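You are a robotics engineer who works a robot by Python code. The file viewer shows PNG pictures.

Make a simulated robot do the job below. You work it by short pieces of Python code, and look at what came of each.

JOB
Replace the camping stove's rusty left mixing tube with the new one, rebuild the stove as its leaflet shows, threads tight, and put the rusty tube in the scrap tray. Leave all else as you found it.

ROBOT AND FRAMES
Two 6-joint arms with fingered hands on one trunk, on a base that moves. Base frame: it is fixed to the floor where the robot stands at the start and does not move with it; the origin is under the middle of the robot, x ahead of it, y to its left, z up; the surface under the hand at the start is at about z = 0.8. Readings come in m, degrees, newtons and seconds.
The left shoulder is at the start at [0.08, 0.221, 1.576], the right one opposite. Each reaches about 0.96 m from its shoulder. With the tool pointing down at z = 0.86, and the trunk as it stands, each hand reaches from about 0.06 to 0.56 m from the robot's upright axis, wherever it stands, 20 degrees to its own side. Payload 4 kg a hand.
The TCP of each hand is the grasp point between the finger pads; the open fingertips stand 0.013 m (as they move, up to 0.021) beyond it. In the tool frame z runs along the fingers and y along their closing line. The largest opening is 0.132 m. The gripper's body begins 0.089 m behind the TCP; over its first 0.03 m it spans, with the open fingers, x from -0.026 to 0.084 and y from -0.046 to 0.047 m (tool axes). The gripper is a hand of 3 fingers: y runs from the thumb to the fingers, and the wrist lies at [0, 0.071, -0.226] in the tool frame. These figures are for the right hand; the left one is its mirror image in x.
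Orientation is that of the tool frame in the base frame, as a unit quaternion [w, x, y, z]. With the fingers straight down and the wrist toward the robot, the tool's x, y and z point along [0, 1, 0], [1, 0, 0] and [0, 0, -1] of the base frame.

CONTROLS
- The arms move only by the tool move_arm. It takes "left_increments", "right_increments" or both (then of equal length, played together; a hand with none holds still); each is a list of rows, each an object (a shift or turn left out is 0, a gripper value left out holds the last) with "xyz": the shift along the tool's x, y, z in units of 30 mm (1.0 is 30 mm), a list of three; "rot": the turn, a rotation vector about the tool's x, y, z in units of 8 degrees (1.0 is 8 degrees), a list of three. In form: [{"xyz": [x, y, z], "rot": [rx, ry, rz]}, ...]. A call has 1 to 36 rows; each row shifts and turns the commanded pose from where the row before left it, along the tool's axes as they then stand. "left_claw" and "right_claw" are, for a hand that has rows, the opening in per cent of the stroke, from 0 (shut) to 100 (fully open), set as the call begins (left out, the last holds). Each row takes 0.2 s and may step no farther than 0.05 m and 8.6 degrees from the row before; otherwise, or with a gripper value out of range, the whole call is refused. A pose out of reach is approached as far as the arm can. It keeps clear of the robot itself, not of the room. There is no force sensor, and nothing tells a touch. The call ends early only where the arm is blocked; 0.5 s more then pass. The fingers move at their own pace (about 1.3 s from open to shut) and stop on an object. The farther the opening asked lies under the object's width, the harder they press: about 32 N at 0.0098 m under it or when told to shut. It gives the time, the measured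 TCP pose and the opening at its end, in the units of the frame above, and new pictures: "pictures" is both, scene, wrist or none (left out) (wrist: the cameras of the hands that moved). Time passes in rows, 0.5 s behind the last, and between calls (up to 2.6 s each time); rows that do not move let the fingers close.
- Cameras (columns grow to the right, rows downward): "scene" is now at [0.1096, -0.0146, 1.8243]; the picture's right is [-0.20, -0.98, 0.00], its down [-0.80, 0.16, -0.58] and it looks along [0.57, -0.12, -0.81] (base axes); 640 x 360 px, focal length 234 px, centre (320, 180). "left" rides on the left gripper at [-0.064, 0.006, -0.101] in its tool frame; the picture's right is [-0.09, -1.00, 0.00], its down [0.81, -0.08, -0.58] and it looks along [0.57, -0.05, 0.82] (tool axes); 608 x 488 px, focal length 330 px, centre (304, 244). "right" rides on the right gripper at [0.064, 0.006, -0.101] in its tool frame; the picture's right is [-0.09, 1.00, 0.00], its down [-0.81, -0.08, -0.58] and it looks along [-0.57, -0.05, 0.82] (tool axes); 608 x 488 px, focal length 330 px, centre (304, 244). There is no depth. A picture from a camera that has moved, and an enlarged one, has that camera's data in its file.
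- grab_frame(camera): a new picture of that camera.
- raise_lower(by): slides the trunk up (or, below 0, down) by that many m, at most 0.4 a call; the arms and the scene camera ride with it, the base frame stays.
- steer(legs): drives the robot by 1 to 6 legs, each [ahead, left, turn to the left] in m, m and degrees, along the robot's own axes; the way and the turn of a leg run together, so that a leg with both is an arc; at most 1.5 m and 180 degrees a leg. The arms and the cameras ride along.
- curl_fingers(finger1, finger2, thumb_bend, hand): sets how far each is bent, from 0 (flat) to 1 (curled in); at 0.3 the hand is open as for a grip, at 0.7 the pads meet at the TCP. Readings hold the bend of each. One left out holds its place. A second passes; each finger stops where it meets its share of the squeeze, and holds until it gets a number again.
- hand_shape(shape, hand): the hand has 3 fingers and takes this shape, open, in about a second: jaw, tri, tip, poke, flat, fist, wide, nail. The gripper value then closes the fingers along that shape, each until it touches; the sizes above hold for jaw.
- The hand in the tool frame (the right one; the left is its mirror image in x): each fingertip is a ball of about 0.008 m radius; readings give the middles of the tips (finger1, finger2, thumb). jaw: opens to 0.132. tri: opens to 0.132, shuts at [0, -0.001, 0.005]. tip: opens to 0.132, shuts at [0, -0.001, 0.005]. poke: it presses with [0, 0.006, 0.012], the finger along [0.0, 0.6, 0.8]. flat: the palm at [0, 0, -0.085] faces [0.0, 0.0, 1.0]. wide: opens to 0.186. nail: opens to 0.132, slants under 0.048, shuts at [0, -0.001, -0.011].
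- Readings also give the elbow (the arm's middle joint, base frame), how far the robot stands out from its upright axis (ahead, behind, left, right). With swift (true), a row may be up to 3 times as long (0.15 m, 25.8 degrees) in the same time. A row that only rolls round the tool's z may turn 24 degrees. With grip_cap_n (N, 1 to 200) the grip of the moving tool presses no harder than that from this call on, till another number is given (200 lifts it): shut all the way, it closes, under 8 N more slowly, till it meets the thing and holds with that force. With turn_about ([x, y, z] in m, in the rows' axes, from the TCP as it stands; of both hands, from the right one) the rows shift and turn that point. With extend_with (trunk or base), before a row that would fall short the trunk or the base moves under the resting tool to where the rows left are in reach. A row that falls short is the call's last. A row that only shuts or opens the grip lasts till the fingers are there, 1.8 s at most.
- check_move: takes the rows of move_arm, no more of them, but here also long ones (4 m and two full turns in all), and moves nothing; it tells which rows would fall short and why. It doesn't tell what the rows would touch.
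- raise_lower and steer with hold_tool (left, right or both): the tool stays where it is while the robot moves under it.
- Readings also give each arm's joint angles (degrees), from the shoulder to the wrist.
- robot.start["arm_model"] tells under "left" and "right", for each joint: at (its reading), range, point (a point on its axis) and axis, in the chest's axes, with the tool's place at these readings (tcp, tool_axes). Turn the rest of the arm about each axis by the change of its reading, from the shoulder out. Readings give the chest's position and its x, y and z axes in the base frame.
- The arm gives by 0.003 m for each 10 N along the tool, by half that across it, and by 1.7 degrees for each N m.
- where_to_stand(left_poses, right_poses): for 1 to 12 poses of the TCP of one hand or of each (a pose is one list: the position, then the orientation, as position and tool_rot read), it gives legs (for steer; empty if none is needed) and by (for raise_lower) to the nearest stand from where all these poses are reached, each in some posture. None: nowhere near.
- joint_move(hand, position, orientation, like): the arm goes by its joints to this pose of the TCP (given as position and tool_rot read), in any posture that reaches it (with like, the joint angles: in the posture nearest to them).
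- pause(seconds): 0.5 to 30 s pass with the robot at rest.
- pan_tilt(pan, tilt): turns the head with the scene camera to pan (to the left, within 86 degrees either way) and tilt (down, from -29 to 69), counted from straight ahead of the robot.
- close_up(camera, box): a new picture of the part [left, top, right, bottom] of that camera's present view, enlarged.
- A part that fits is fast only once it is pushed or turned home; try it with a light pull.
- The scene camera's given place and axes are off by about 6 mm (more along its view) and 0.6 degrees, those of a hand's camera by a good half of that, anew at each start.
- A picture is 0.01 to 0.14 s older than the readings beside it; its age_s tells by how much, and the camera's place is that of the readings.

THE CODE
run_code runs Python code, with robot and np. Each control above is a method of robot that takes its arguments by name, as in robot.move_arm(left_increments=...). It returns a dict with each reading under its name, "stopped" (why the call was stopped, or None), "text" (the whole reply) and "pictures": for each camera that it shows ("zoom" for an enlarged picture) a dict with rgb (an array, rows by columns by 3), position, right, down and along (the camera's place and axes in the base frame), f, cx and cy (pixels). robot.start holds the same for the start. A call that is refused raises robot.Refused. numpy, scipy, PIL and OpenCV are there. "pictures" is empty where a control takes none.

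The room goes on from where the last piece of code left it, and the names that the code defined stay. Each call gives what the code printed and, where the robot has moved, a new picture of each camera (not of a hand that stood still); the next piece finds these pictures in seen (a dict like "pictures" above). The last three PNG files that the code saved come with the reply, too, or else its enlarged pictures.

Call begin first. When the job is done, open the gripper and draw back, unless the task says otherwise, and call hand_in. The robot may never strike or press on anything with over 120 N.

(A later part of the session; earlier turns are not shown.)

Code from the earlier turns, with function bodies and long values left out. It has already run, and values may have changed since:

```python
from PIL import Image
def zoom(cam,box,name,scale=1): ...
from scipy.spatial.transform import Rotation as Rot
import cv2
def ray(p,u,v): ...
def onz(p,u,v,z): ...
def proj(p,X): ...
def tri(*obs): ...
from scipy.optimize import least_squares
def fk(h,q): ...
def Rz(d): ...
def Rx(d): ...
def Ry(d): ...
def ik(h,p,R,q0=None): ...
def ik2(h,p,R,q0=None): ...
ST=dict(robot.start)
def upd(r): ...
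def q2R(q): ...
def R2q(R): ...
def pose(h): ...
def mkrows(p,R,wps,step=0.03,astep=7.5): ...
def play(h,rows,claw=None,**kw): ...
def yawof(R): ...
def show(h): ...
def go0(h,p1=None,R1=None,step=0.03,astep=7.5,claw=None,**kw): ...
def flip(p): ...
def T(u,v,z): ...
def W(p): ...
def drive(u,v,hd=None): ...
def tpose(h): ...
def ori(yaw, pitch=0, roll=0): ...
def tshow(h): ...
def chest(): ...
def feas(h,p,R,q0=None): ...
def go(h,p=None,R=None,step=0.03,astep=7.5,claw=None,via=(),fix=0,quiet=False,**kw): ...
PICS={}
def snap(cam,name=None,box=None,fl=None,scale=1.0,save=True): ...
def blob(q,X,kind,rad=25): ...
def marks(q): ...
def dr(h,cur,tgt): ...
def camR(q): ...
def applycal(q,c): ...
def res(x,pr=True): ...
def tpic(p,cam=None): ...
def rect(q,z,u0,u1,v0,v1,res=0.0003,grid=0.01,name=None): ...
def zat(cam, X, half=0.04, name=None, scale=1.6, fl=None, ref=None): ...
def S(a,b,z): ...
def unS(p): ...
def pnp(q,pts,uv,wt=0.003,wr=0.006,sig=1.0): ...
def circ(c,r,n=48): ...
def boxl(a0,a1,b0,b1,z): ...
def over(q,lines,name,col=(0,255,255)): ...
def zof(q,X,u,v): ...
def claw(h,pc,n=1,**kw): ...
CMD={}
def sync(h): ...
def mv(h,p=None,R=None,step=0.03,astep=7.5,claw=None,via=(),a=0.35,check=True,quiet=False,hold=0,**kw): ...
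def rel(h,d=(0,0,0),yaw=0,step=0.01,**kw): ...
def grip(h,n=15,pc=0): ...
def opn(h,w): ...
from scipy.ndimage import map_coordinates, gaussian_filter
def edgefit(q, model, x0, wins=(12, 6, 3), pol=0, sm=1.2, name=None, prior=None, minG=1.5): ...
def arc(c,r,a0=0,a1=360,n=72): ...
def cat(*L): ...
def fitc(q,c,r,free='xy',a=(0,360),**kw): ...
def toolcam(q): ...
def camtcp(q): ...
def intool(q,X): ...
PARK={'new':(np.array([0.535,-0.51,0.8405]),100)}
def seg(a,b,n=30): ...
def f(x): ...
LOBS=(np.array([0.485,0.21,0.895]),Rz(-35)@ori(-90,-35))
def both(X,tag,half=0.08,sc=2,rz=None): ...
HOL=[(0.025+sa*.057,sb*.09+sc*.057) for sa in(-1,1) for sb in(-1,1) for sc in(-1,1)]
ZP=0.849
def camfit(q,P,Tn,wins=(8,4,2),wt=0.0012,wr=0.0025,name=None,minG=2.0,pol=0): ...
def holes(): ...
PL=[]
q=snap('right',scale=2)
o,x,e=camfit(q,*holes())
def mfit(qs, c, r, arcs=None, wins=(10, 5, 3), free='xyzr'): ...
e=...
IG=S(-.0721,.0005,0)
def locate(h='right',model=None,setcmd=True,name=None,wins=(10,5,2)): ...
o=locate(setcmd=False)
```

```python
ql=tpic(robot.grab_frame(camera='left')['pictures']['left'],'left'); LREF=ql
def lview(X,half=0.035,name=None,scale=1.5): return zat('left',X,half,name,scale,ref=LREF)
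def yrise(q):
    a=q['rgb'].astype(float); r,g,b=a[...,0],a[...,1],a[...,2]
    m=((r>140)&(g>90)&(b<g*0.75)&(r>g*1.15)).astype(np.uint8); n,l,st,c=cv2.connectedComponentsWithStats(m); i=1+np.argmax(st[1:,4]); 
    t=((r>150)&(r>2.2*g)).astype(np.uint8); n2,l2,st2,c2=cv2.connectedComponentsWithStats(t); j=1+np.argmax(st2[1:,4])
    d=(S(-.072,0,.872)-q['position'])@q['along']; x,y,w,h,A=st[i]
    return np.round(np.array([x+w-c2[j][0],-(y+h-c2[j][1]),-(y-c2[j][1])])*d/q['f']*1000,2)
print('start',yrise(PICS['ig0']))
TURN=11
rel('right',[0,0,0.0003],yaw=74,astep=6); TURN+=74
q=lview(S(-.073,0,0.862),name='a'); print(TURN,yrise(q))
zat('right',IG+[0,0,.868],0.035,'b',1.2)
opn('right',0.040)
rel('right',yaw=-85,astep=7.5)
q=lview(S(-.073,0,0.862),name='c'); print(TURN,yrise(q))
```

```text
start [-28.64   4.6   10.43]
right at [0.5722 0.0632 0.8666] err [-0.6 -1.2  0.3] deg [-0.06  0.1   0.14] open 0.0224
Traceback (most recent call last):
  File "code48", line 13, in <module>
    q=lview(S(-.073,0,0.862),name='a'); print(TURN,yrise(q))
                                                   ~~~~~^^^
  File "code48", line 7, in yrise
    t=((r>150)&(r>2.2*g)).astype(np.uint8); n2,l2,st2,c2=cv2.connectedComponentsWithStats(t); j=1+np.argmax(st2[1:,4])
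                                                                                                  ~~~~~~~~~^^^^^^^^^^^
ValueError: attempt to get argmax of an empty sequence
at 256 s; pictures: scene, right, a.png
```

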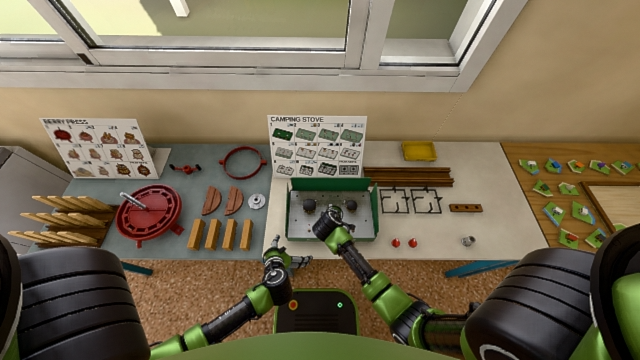

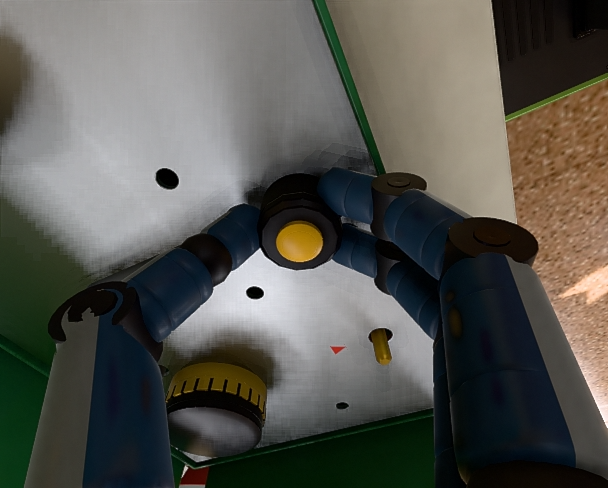

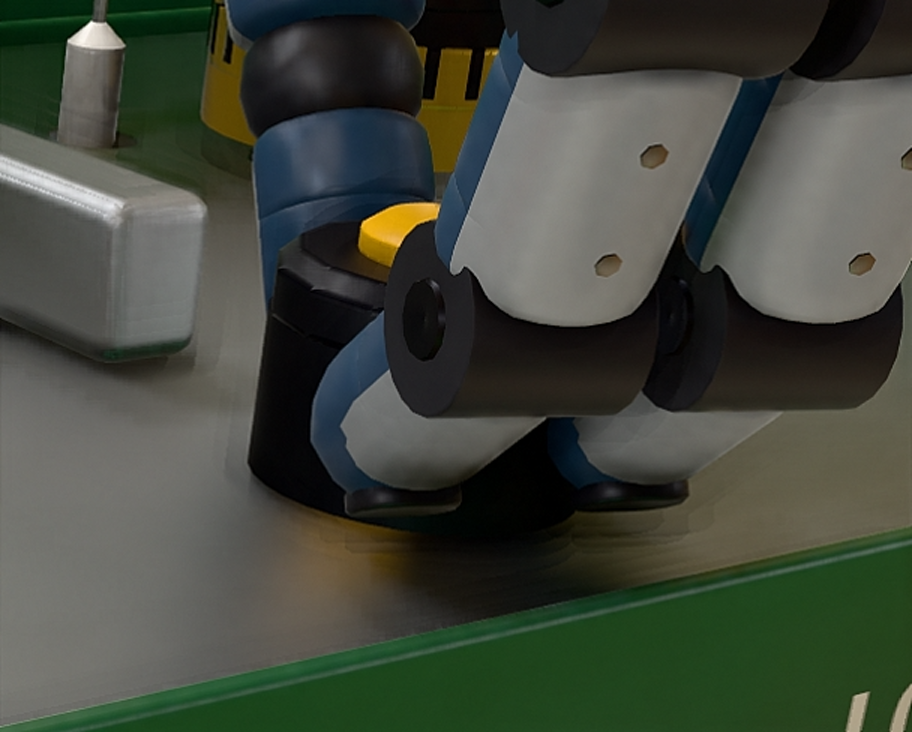

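```python
opn('right',0.040)
rel('right',yaw=-85,astep=7.5)
q=lview(S(-.073,0,0.862),name='a'); print(TURN,yrise(q))
grip('right',32)
rel('right',[0,0,0.0005],yaw=85,astep=6); TURN+=85
opn('right',0.040)
rel('right',yaw=-85,astep=7.5)
q=lview(S(-.073,0,0.862),name='b'); print(TURN,yrise(q))
```

```text
right open 0.0419
right at [0.5727 0.0648 0.8678] err [-0.1  0.4  1.5] deg [ 0.06 -0.25 -0.01] open 0.0419
85 [-28.6    4.44  10.92]
right grip open 0.0242 [0.67, 0.65, 0.61] [[0.0123, 0.0125, 0.0056], [-0.011, 0.0165, 0.0051], [-0.0004, -0.0221, 0.003]]
right at [0.572  0.0618 0.8659] err [-0.8 -2.6 -0.9] deg [-0.26 -0.01  0.31] open 0.0235
right open 0.0411
right at [0.5717 0.0644 0.8684] err [-1.1  0.   1.6] deg [-0.03 -0.11  0.1 ] open 0.0411
170 [-28.83   5.85  11.12]
at 272 s; pictures: scene, right, a.png, b.png
```

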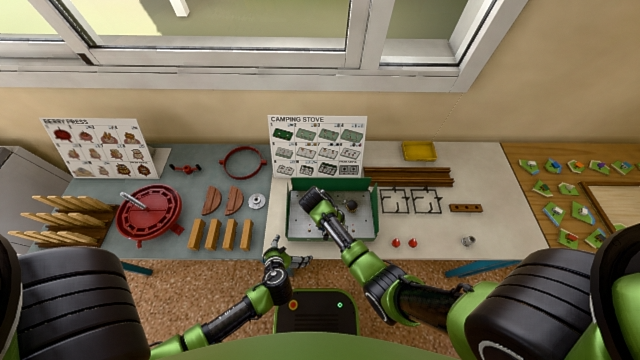

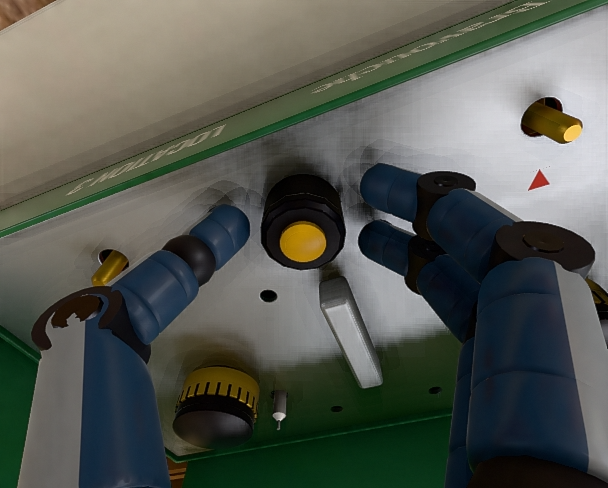

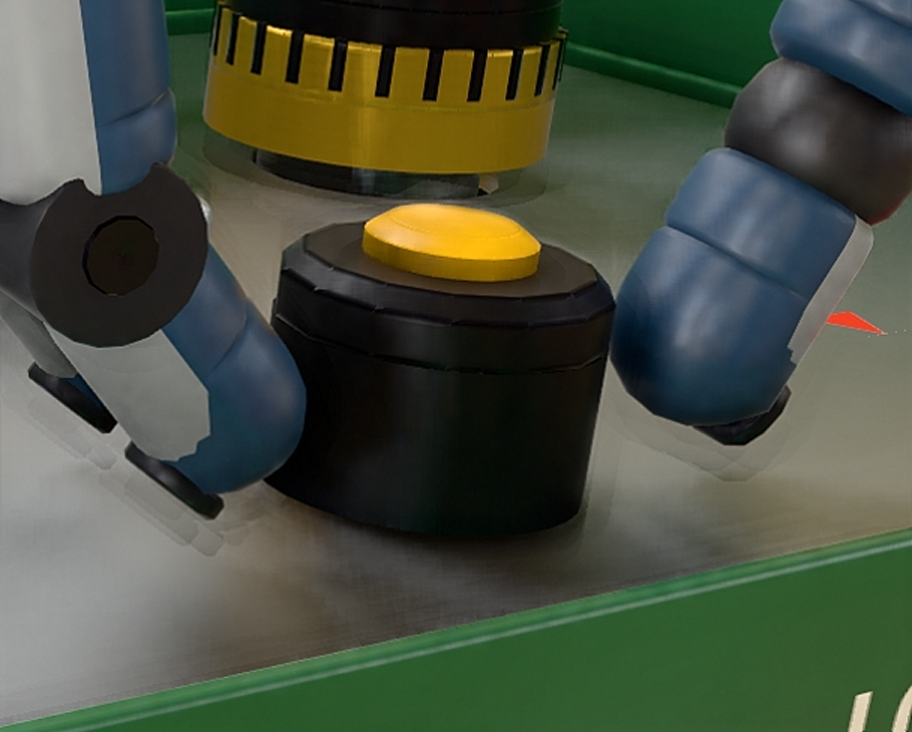

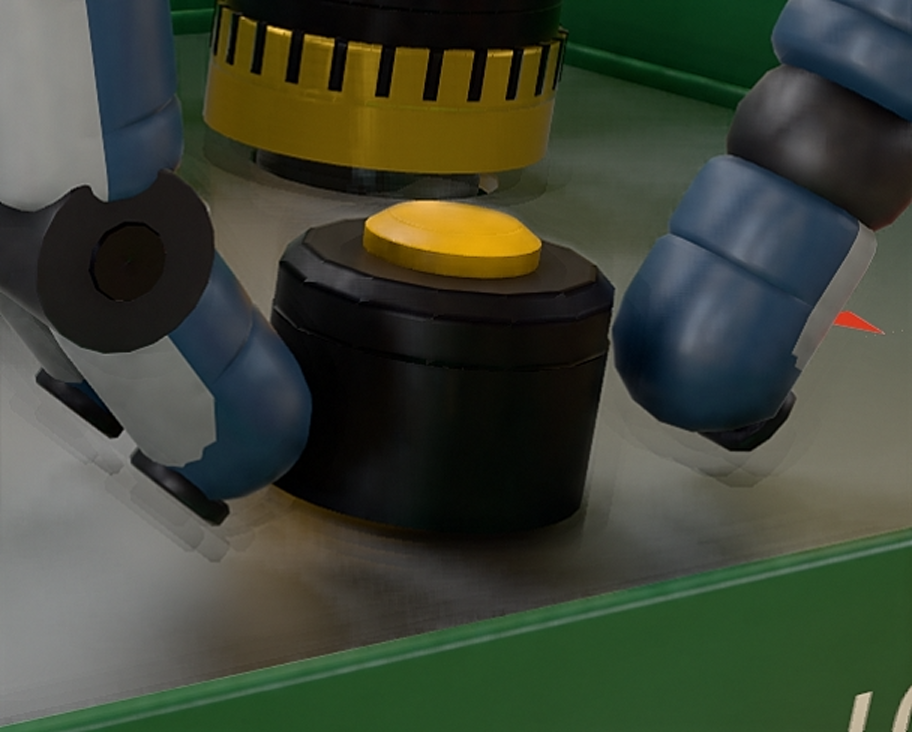

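```python
def ytop(q):
    a=q['rgb'].astype(float); r,g,b=a[...,0],a[...,1],a[...,2]
    m=((r>150)&(g>100)&(b<g*0.75)&(r>g*1.15)).astype(np.uint8); m[:,:340]=0; m[:,560:]=0; m[330:]=0
    n,l,st,c=cv2.connectedComponentsWithStats(m); i=1+np.argmax(st[1:,4]); ys,xs=np.nonzero(l==i); x0=xs.min()
    return int(x0),round(float(ys[xs<x0+8].mean()),1),int(ys.min())
ims=[]
for k in range(4):
    grip('right',32)
    rel('right',[0,0,0.00035],yaw=85,astep=6,quiet=True); TURN+=85
    q0=lview(S(-.073,0,0.862)); y0=ytop(q0)
    rel('right',[0,0,0.002],step=0.001,quiet=True)
    q1=lview(S(-.073,0,0.862)); y1=ytop(q1); print(TURN,y0,y1); ims=[q0['rgb'],q1['rgb']]
    if y0[1]-y1[1]>9: print('FREE'); break
    rel('right',[0,0,-0.002],step=0.001,quiet=True)
    opn('right',0.040)
    rel('right',yaw=-85,astep=7.5,quiet=True)
Image.fromarray(np.hstack([i[:,150:750] for i in ims])).save('a.png')
```

```text
right grip open 0.0233 [0.66, 0.65, 0.62] [[0.0123, 0.0141, 0.0037], [-0.0115, 0.0172, 0.0055], [-0.0005, -0.0211, 0.0038]]
255 (358, 226.7, 197) (357, 229.8, 196)
right open 0.0417
right grip open 0.0248 [0.67, 0.65, 0.6] [[0.0114, 0.0139, 0.0033], [-0.0115, 0.0159, 0.0048], [0.0006, -0.0221, 0.0026]]
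340 (355, 225.2, 195) (355, 224.4, 195)
right open 0.0393
right grip open 0.0242 [0.66, 0.65, 0.61] [[0.0118, 0.0143, 0.0048], [-0.0123, 0.0164, 0.0049], [-0.0003, -0.0213, 0.0029]]
425 (358, 222.7, 190) (359, 218.9, 190)
right open 0.0415
right grip open 0.0252 [0.66, 0.65, 0.61] [[0.0119, 0.0157, 0.0047], [-0.0126, 0.0173, 0.0043], [0.0006, -0.0207, 0.0027]]
510 (362, 212.5, 186) (364, 218.2, 185)
right open 0.0416
at 321 s; pictures: scene, a.png
```

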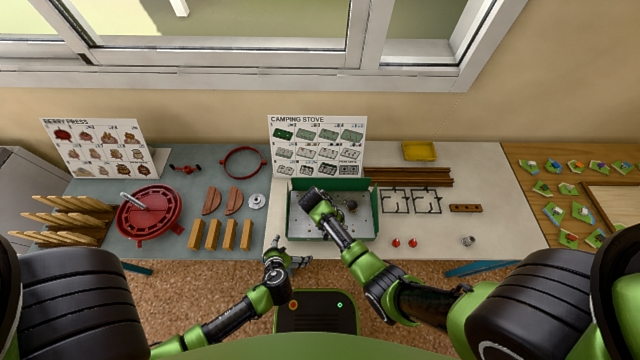

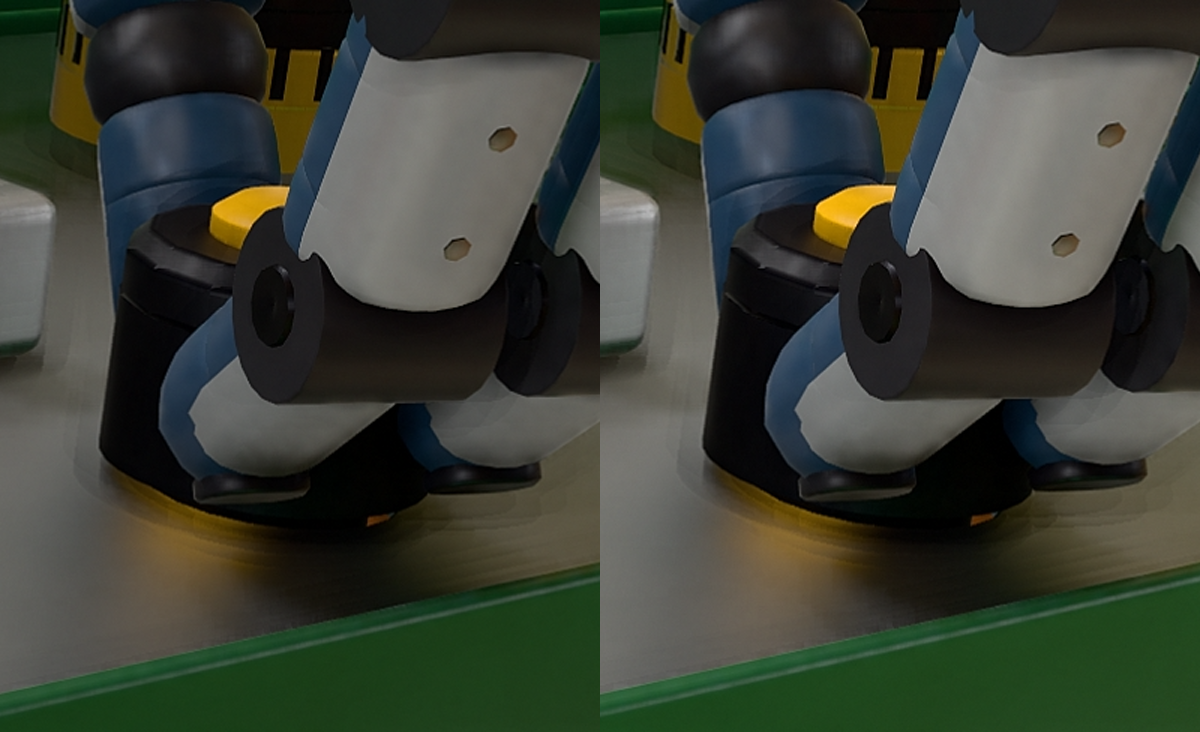

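```python
o=locate(setcmd=False)
for k in range(4):
    grip('right',32)
    rel('right',[0,0,0.00035],yaw=85,astep=6,quiet=True); TURN+=85
    q0=lview(S(-.073,0,0.862)); y0=ytop(q0)
    rel('right',[0,0,0.002],step=0.001,quiet=True)
    q1=lview(S(-.073,0,0.862)); y1=ytop(q1); print(TURN,y0,y1); ims=[q0['rgb'],q1['rgb']]
    if y0[2]-y1[2]>7: print('FREE'); break
    rel('right',[0,0,-0.002],step=0.001,quiet=True)
    opn('right',0.040)
    rel('right',yaw=-85,astep=7.5,quiet=True)
Image.fromarray(np.hstack([i[:,150:750] for i in ims])).save('a.png')
```

```text
true-cmd mm [-0.8 -0.5 -2.2] deg [ 0.88 -0.61  1.02] fix [0.9 4.  1.2] (0.64, 0.4)
right grip open 0.0249 [0.67, 0.66, 0.6] [[0.0118, 0.013, 0.0043], [-0.0121, 0.0163, 0.0056], [-0.0001, -0.023, 0.0029]]
595 (357, 217.1, 184) (359, 213.2, 183)
right open 0.0414
right grip open 0.0243 [0.67, 0.66, 0.61] [[0.012, 0.0144, 0.0053], [-0.0125, 0.0157, 0.0041], [0.0004, -0.0219, 0.0028]]
680 (357, 211.3, 180) (362, 209.3, 179)
right open 0.0398
right grip open 0.0226 [0.67, 0.65, 0.61] [[0.0121, 0.0146, 0.0048], [-0.0124, 0.0153, 0.0048], [-0.0005, -0.0217, 0.0027]]
765 (358, 207.1, 177) (359, 207.7, 176)
right open 0.0402
right grip open 0.0229 [0.67, 0.65, 0.61] [[0.0118, 0.0144, 0.0048], [-0.0121, 0.0176, 0.0053], [0.0005, -0.0211, 0.0032]]
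850 (359, 206.1, 173) (364, 200.4, 172)
right open 0.0411
at 369 s; pictures: scene, a.png
```

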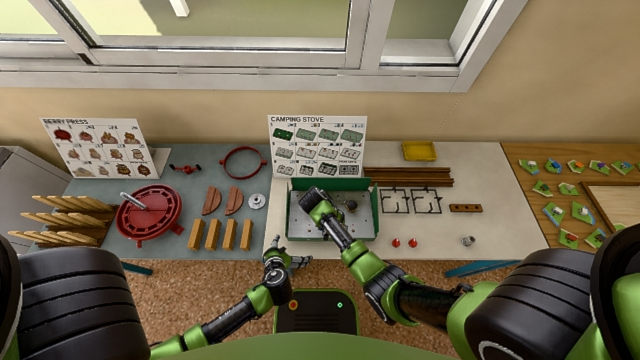

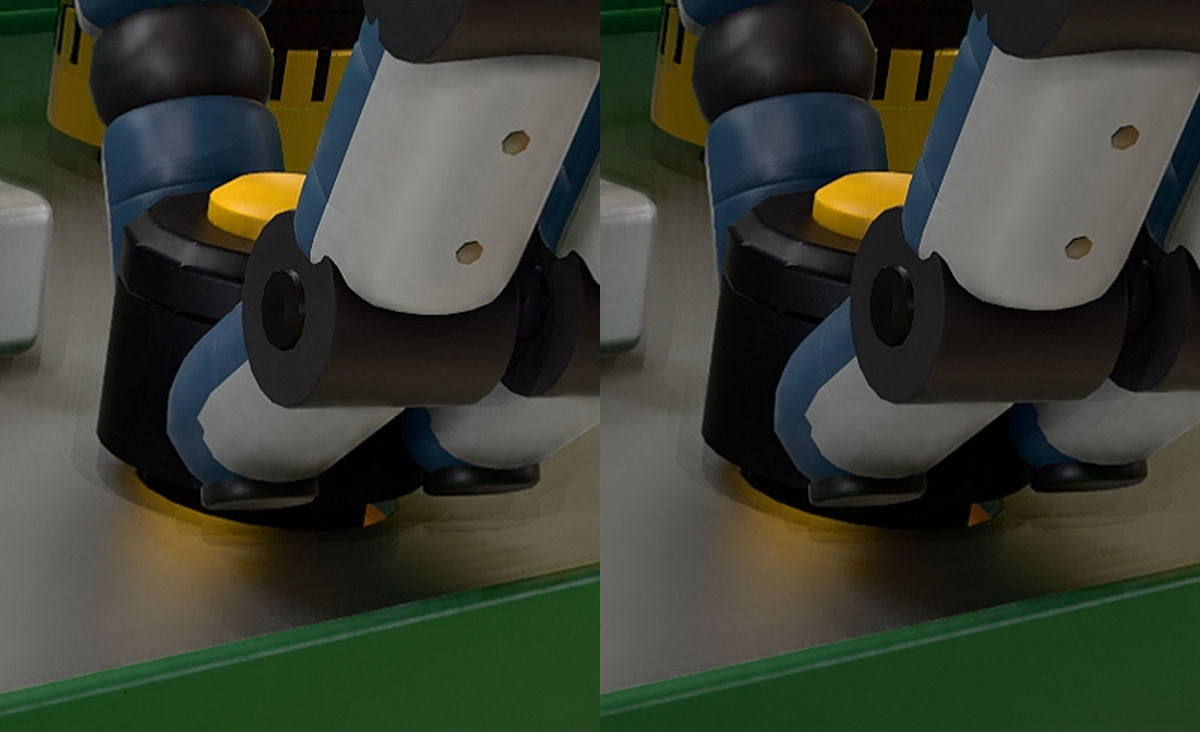

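```python
tshow('right'); print(CMD['right'][0])
q=snap('right',scale=2); c,e=fitc(q,IG+[0,0,0.876],0.00815,'xyz'); print(c,e,intool(q,c[:3]))
c,e=fitc(q,IG+[0,0,0.8765],0.00815,'xy'); print(c,e,intool(q,c[:3]))
rel('right',[0,0,0.002])
for k in range(4):
    grip('right',32)
    rel('right',[0,0,0.00035],yaw=85,astep=6,quiet=True); TURN+=85
    q0=lview(S(-.073,0,0.862)); y0=ytop(q0)
    rel('right',[0,0,0.002],step=0.001,quiet=True)
    q1=lview(S(-.073,0,0.862)); y1=ytop(q1); print(TURN,y0,y1); ims=[q0['rgb'],q1['rgb']]
    if y0[2]-y1[2]>7: print('FREE'); break
    rel('right',[0,0,-0.002],step=0.001,quiet=True)
    opn('right',0.040)
    rel('right',yaw=-85,astep=7.5)
Image.fromarray(np.hstack([i[:,150:750] for i in ims])).save('a.png')
```

```text
right [0.5736 0.0648 0.8668] yaw 75.90 z [ 0.0011 -0.0043 -1.    ] open 0.0411 q [-34.1, 6.0, 0.0, 76.2, -27.4, -111.9, -45.0]
[0.5728 0.0644 0.8696]
[0.5712 0.0642 0.8798 0.0081] (0.94, 0.74) [ 0.0011  0.0008 -0.0134]
[0.5741 0.0632 0.8765 0.0081] (0.65, 1.0) [-0.002   0.0004 -0.0101]
right at [0.5728 0.0649 0.8694] err [ 0.   0.5 -2.2] deg [-0.09  0.14  0.9 ] open 0.0411
right grip open 0.0249 [0.66, 0.65, 0.61] [[0.0126, 0.0148, 0.0043], [-0.0116, 0.0174, 0.0031], [0.0002, -0.0205, 0.0029]]
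935 (357, 203.0, 169) (362, 195.9, 169)
right open 0.0437
right at [0.5732 0.0651 0.8695] err [ 0.4  0.8 -2.4] deg [-0.05 -0.22  0.79] open 0.0421
right grip open 0.0224 [0.66, 0.64, 0.62] [[0.0119, 0.0146, 0.0048], [-0.012, 0.0181, 0.0051], [0.0002, -0.0207, 0.0037]]
1020 (362, 192.8, 165) (364, 197.0, 164)
right open 0.0409
right at [0.5723 0.0647 0.8693] err [-0.5  0.3 -3. ] deg [-0.05 -0.22  1.13] open 0.0403
right grip open 0.0243 [0.67, 0.65, 0.61] [[0.0117, 0.014, 0.0056], [-0.012, 0.0168, 0.0054], [-0.0001, -0.0219, 0.0034]]
1105 (359, 192.9, 163) (360, 195.0, 162)
right open 0.0404
right at [0.5718 0.0648 0.8698] err [-1.   0.4 -2.8] deg [-0.19 -0.31  1.13] open 0.0408
right grip open 0.0243 [0.66, 0.64, 0.61] [[0.0123, 0.0148, 0.0041], [-0.012, 0.0183, 0.0047], [0.0005, -0.0211, 0.0032]]
1190 (355, 182.5, 149) (355, 184.1, 148)
right open 0.0418
right at [0.5717 0.0647 0.8691] err [-1.1  0.3 -3.9] deg [ 0.2  -0.16  1.36] open 0.0415
at 414 s; pictures: scene, a.png
```

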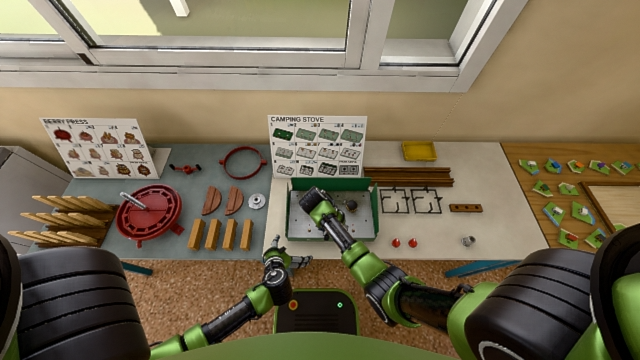

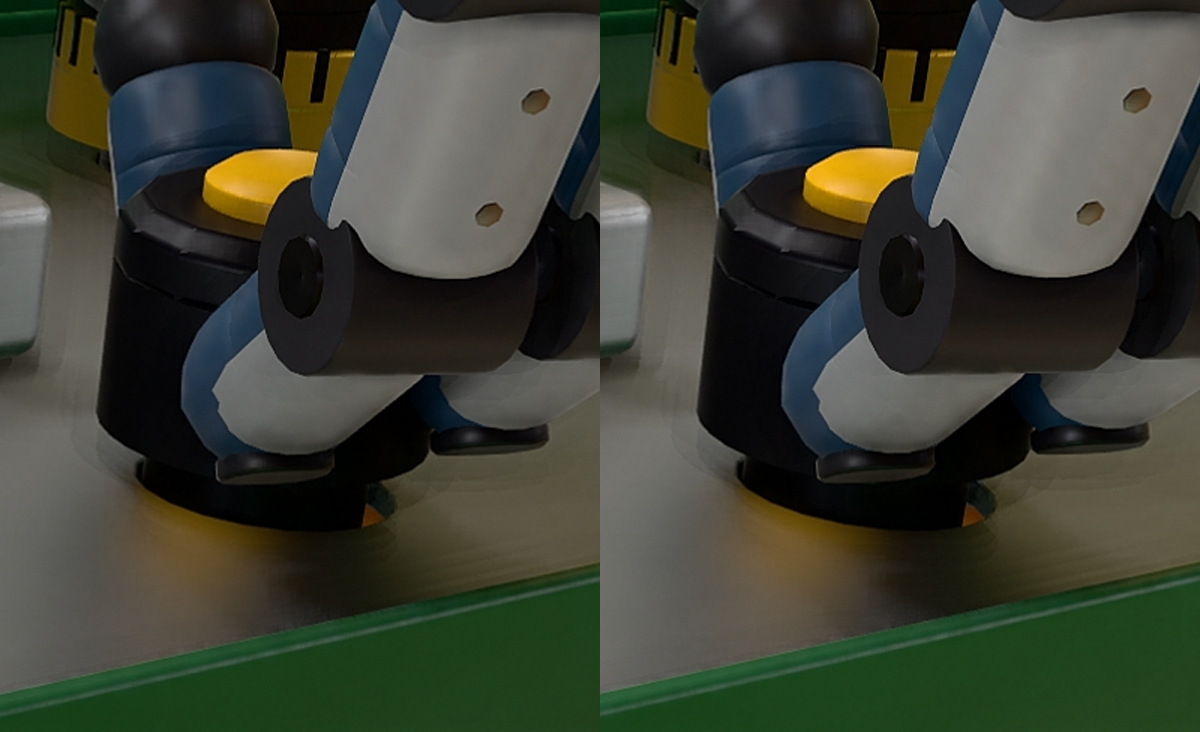

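```python
sync('right')
q=lview(S(-.073,0,0.862),name='a'); print(ytop(q))
mv('right',IG+[0,0,0.8705],ori(90),a=0)
grip('right',25)
snap('right','ig_grip',scale=2,save=False)
q0=lview(S(-.073,0,0.862),name='b'); print(ytop(q0))
rel('right',[0,0,0.004],step=0.001)
q1=lview(S(-.073,0,0.862),name='c'); print(ytop(q1))
```

```text
(370, 184.2, 161)
right at [0.5723 0.062  0.8699] err [-0.5 -2.3 -0.6] deg [-0.23  0.02 -0.1 ] open 0.0415
right grip open 0.0238 [0.65, 0.64, 0.62] [[0.0116, 0.016, 0.0049], [-0.0118, 0.0182, 0.0049], [0.0, -0.0217, 0.0027]]
(393, 157.7, 151)
right at [0.5737 0.064  0.8739] err [ 0.9 -0.3 -0.6] deg [-0.23  0.02 -0.1 ] open 0.0243
(390, 110.3, 105)
at 419 s; pictures: scene, right, a.png, b.png, c.png
```

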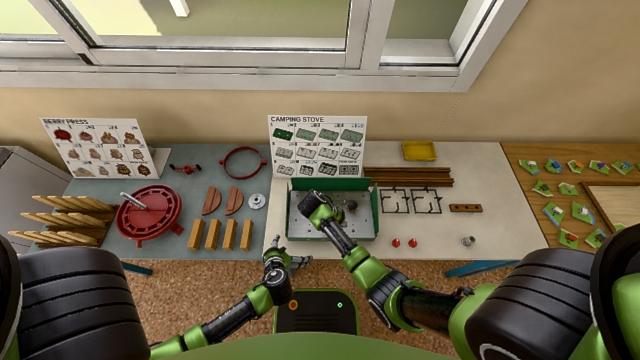

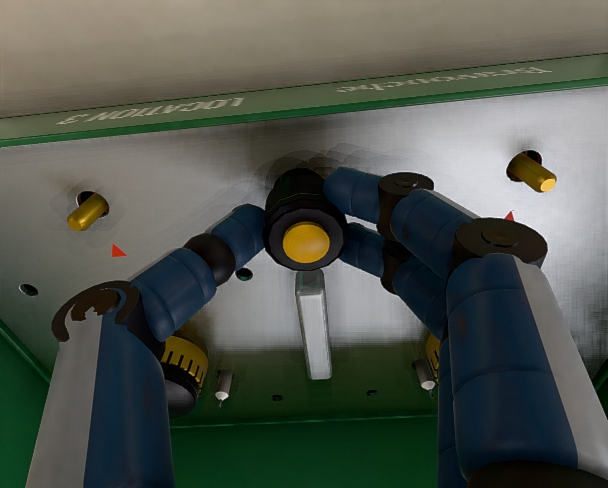

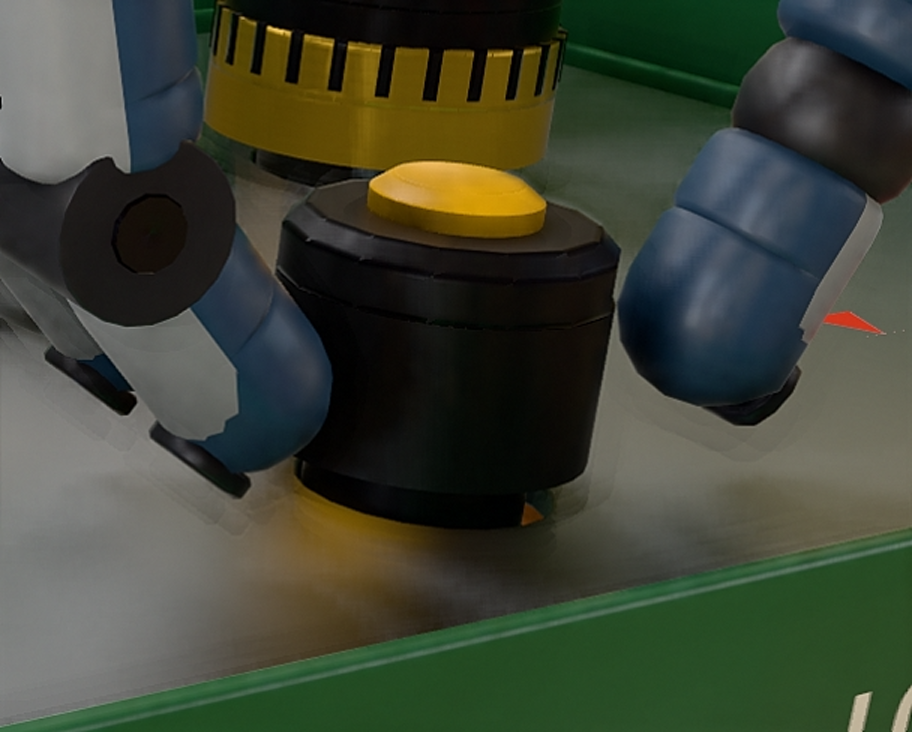

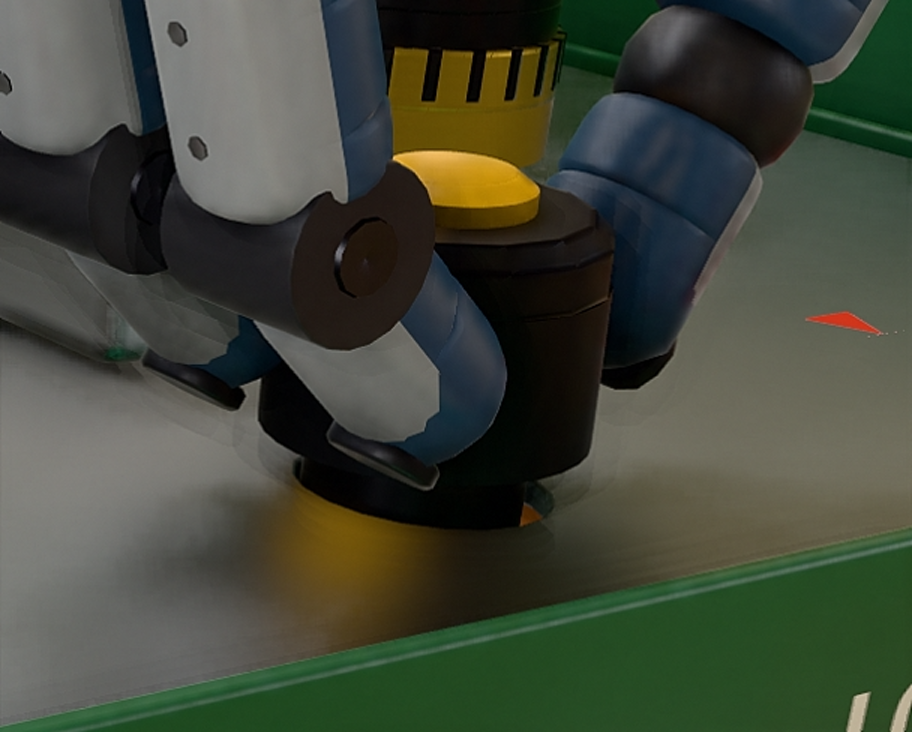

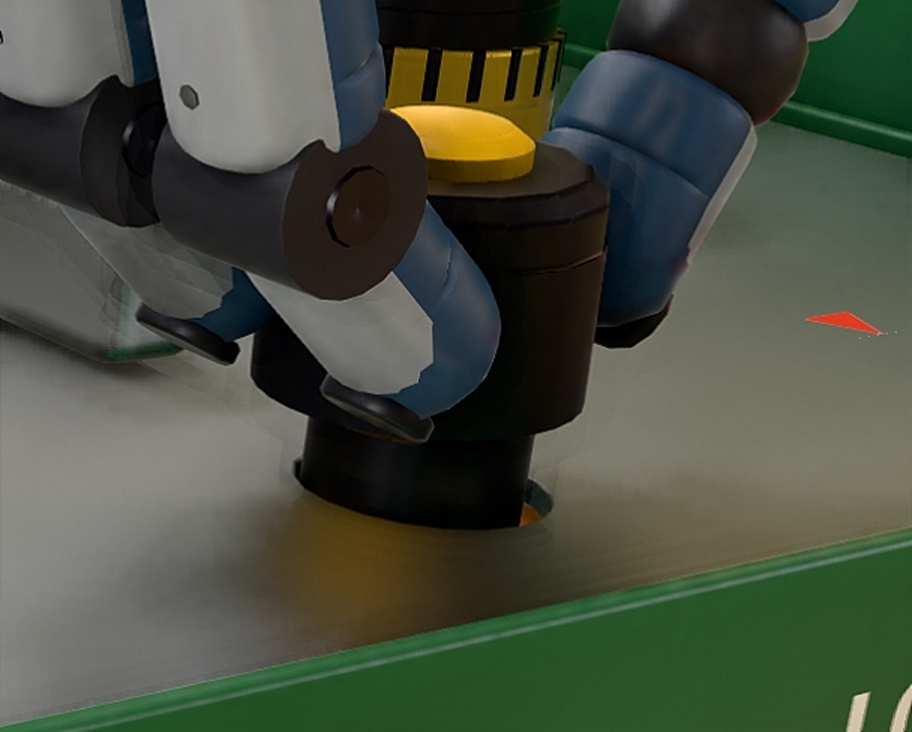

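```python
rel('right',[0,0,0.008],step=0.002)
snap('right','ig_12',scale=2,save=False); lview(S(-.073,0,0.862),name='ig_12_l')
rel('right',[0,0,0.015],step=0.003)
snap('right','ig_27',scale=2,save=False); lview(S(-.073,0,0.872),0.045,name='ig_27_l')
mv('right',[0.53,-0.35,0.85],ori(90),via=[([0.57,0.05,0.925],ori(98)),([0.555,-0.03,0.975],ori(105)),([0.54,-0.25,0.975],ori(95)),([0.53,-0.35,0.92],ori(90))],step=0.025)
mv('right',[0.53,-0.35,0.828],ori(90),step=0.01)
rel('right',[0,0,0.8175-CMD['right'][0][2]],step=0.002)
snap('right','ig_down',scale=1.5,save=False)
PARK['ig']=(CMD['right'][0].copy(),90)
opn('right',0.045)
snap('right','ig_rel',scale=1.5,save=False)
Image.fromarray(np.hstack([PICS[k]['rgb'][280:560,300:620] for k in('ig_down','ig_rel')])).save('a.png')
rel('right',[0,0,0.04],step=0.01)
```

```text
right at [0.5732 0.0647 0.8829] err [0.4 0.4 0.4] deg [-0.23  0.02 -0.1 ] open 0.0243
right at [0.573  0.0647 0.8984] err [0.2 0.3 0.9] deg [-0.34  0.03 -0.1 ] open 0.0243
right at [ 0.5311 -0.3504  0.8514] err [ 1.1 -0.4  1.4] deg [-0.33  0.14 -0.1 ] open 0.0238
right at [ 0.5289 -0.3482  0.8278] err [-1.1  1.8 -0.2] deg [-0.32  0.26  0.01] open 0.0238
right at [ 0.5295 -0.3499  0.8201] err [-0.1 -0.5  2.6] deg [-0.22  0.05 -0.11] open 0.0238
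right open 0.0456
right at [ 0.5297 -0.3502  0.8587] err [ 0.1 -0.9  1.2] deg [ 0.24  0.01 -0.11] open 0.0459
at 432 s; pictures: scene, right, ig_12_l.png, ig_27_l.png, a.png
```

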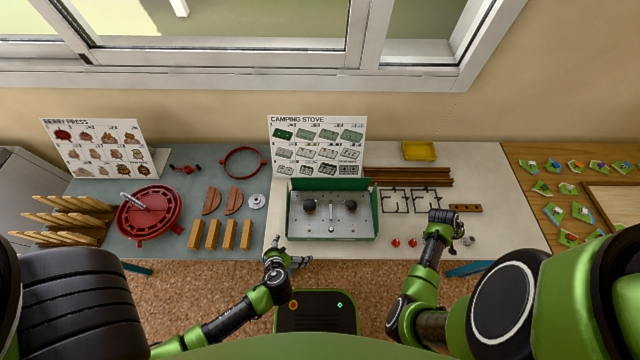

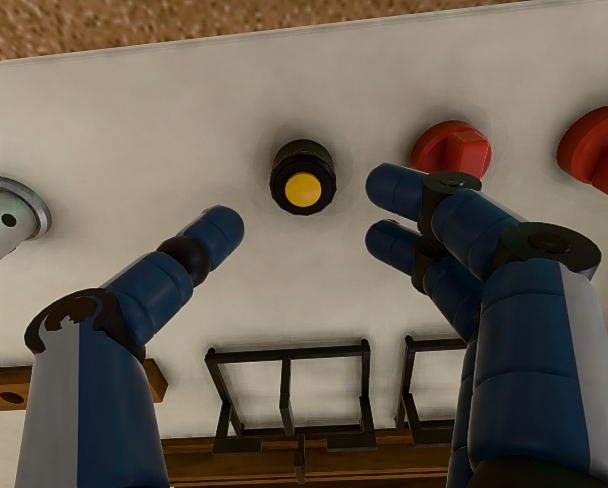

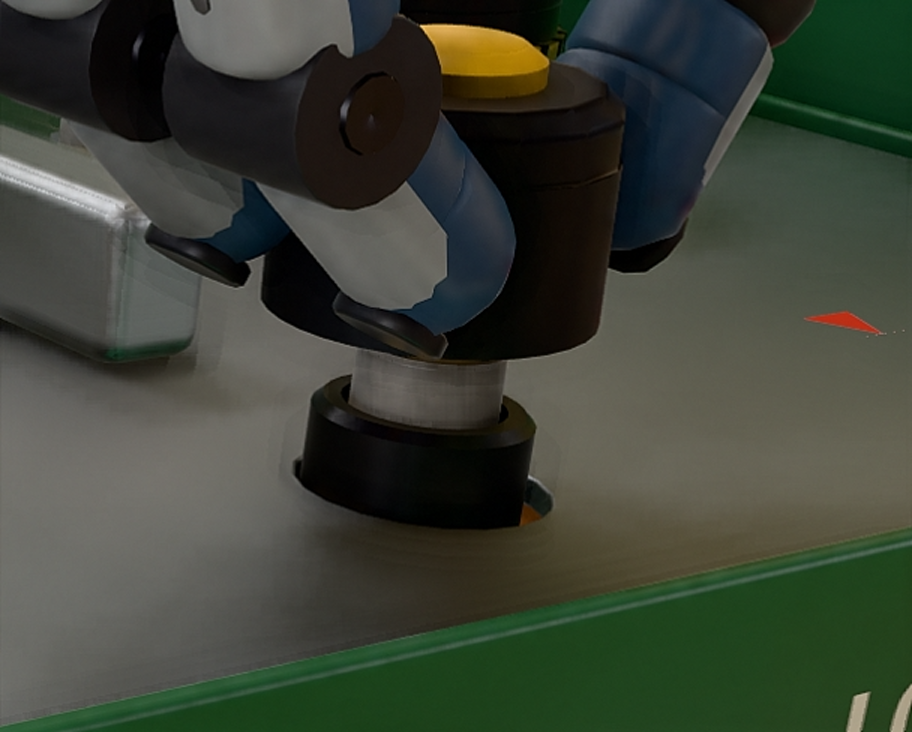

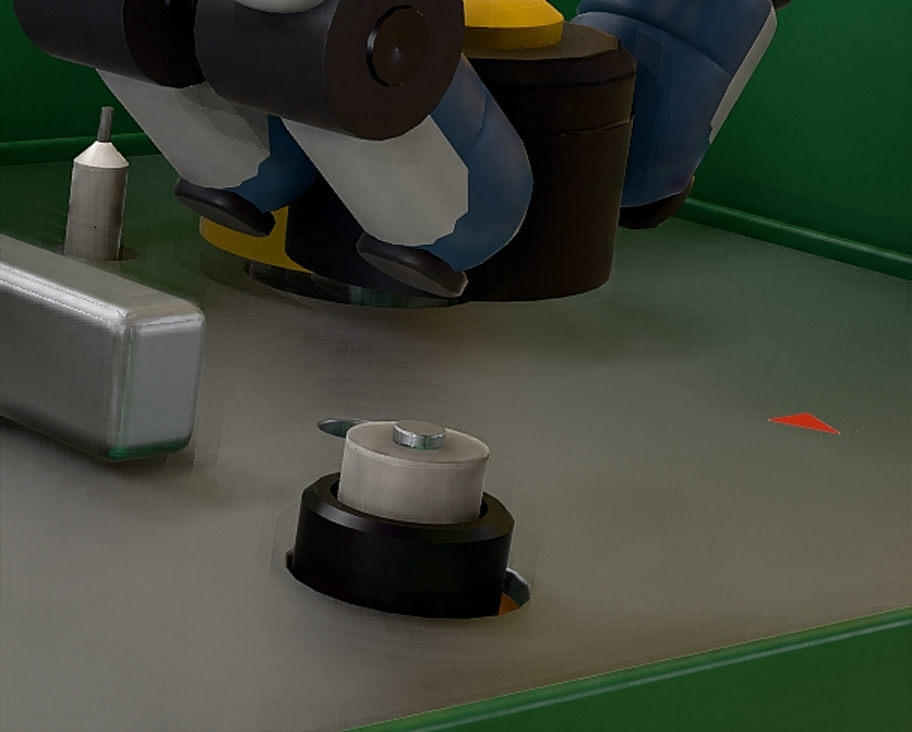

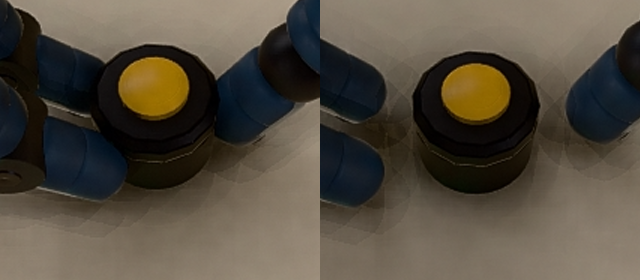

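```python
from matplotlib.path import Path as _P
```

```text
Traceback (most recent call last):
  File "code55", line 2, in <module>
    from matplotlib.path import Path as _P
ModuleNotFoundError: No module named 'matplotlib'
at 432 s; pictures: none, as the robot has not moved
```

```python
def fingerfree(q,P,part=0.0):
    # True where the sight line to P is clear of the fingers (and of a held part of that radius)
    h=q['cam']; p,R=camtcp(q); o=R.T@(q['position']-p); Pt=(np.asarray(P)-p)@R
    tips=np.array(q.get('tips',ST[h+'_fingertips'])); ok=np.ones(len(Pt),bool); d=Pt-o; L=np.linalg.norm(d,axis=1); d=d/L[:,None]
    sph=[]
    for t in tips:
        s=np.sign(t[1]) if abs(t[1])>.002 else (1 if abs(t[0])>.006 else -1); y=abs(t[1])
        ch=[t,np.array([t[0],s*(y+0.018*(1-y/0.09)),-0.008-y*.1]),np.array([t[0],s*(0.043+y*.3),-0.035]),np.array([t[0],s*0.04,-0.09])]
        for a,b,r0,r1 in zip(ch[:-1],ch[1:],(.0095,.012,.015),(.012,.015,.016)):
            for k in np.linspace(0,1,6): sph.append((a+(b-a)*k,r0+(r1-r0)*k))
    if part: sph.append((np.array([0,0,0.008]),part))
    for c,r in sph:
        t=d@(c-o); ok&=~((np.linalg.norm(o+t[:,None]*d-c,axis=1)<r)&(t<L))
    return ok
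def tris():
    L=[]
    for sb in(-1,1):
        v=[S(-.048,sb*.09-.004,ZP),S(-.048,sb*.09+.004,ZP),S(-.056,sb*.09,ZP)]
        for i in range(3): 
            a,b=v[i],v[(i+1)%3]; L.append(seg(a+(b-a)*.2,a+(b-a)*.8,5))
    return cat(*L)
def holeblobs(q,part=0.0,rad_mm=4.0):
    out=[]; g=q['rgb'].astype(float).mean(2); H,Wd=g.shape
    for a,b in HOL:
        X=S(a,b,ZP); C=circ(X,0.0065,8)
        if not fingerfree(q,C,part).all(): continue
        uv=proj(q,C); d=(X-q['position'])@q['along']
        if d<0.03: continue
        m=rad_mm/1000*q['f']/d; x0,y0=(uv.min(0)-m).astype(int); x1,y1=(uv.max(0)+m).astype(int)
        if x0<0 or y0<0 or x1>=Wd or y1>=H: continue
        w=gaussian_filter(g[y0:y1,x0:x1],1); bg=np.median(w); lo=np.percentile(w,2)
        if bg-lo<12: continue
        n,l,st,c=cv2.connectedComponentsWithStats((w<(bg+lo)/2).astype(np.uint8)); A0=cv2.contourArea(proj(q,circ(X,0.0041)).astype(np.float32))
        for i in range(1,n):
            if 0.55*A0<st[i,4]<1.4*A0 and st[i,0]>0 and st[i,1]>0 and st[i,0]+st[i,2]<x1-x0 and st[i,1]+st[i,3]<y1-y0: out.append((X,c[i]+[x0,y0],(a,b)))
    return out
def stovefix(q,part=0.0,name=None,wr=0.002):
    B=holeblobs(q,part)
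    if not B: print('no holes seen'); return q,0
    f=lambda c: np.r_[(proj(applycal(q,c),np.array([b[0] for b in B]))-np.array([b[1] for b in B])).ravel(),c[:3]/0.0015,c[3:]/wr]
    s=least_squares(f,np.zeros(6),x_scale=0.001,loss='soft_l1',f_scale=2); o=applycal(q,s.x)
    P,Tn=cat(*[arc(b[0],0.0041,n=16) for b in B]); P2,T2=tris(); k=fingerfree(o,P2,part); P=np.vstack([P,P2[k]]); Tn=np.vstack([Tn,T2[k]])
    o,x,e=camfit(o,P,Tn,wins=(3,2),wt=0.0005,wr=0.0007,name=name)
    return o,(len(B),e)
def locate(h='right',setcmd=True,part=0.0,name=None):
    q=snap(h,scale=2); q['tips']=ST[h+'_fingertips']; o,e=stovefix(q,part,name); p,R=camtcp(o)
    print('true-cmd mm',np.round((p-CMD[h][0])*1000,1),'deg',np.round(np.degrees(Rot.from_matrix(R@CMD[h][1].T).as_rotvec()),2),'true-pic',np.round((p-camtcp(q)[0])*1000,1),e)
    if setcmd and e: CMD[h]=(p,CMD[h][1])
    return o
BR=S(.025,-.09,0); BL=S(.025,.09,0)
mv('right',BR+[-0.02,0,0.95],ori(108),via=[([0.55,-0.25,0.99],ori(100)),([0.60,-0.05,0.99],ori(105))],claw=48)
o1=locate(setcmd=False)
mv('right',BR+[0,0,0.905],ori(108),step=0.015)
o2=locate(name='a')
for o in (o1,o2,PL[0],PL[2]):
    print([ (np.round(unS(c[:3])*1000,1).tolist(),round(c[3]*1000,2),e) for c,e in [fitc(o,BR+[0,0,z],0.022,'xyr',a=(-100,100),wins=(6,3,2)) for z in (0.877,)]])
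lview(BR+[0,0,0.87],0.045,'b')
```

```text
right at [ 0.6514 -0.0259  0.9513] err [ 1.  -0.3  1.3] deg [-0.02  0.23 -0.18] open 0.0623
true-cmd mm [ 0.3 -0.2  0.8] deg [ 0.14  0.12 -0.06] true-pic [ 0.6 -0.4 -0.7] (4, (0.33, 0.7))
right at [ 0.6711 -0.0259  0.9056] err [ 0.7 -0.3  0.6] deg [ 0.    0.   -0.18] open 0.0623
true-cmd mm [0.7 0.4 0.4] deg [ 0.04 -0.1  -0.05] true-pic [-0.7  0.2  0.6] (2, (0.48, 0.52))
[([26.7, -89.6, 877.0], np.float64(21.88), (0.21, 0.93))]
[([26.7, -89.4, 877.0], np.float64(22.1), (0.15, 0.93))]
[([27.0, -89.6, 877.0], np.float64(21.83), (0.15, 0.97))]
[([26.1, -89.3, 877.0], np.float64(22.11), (0.3, 0.92))]
at 437 s; pictures: scene, right, a.png, b.png
```

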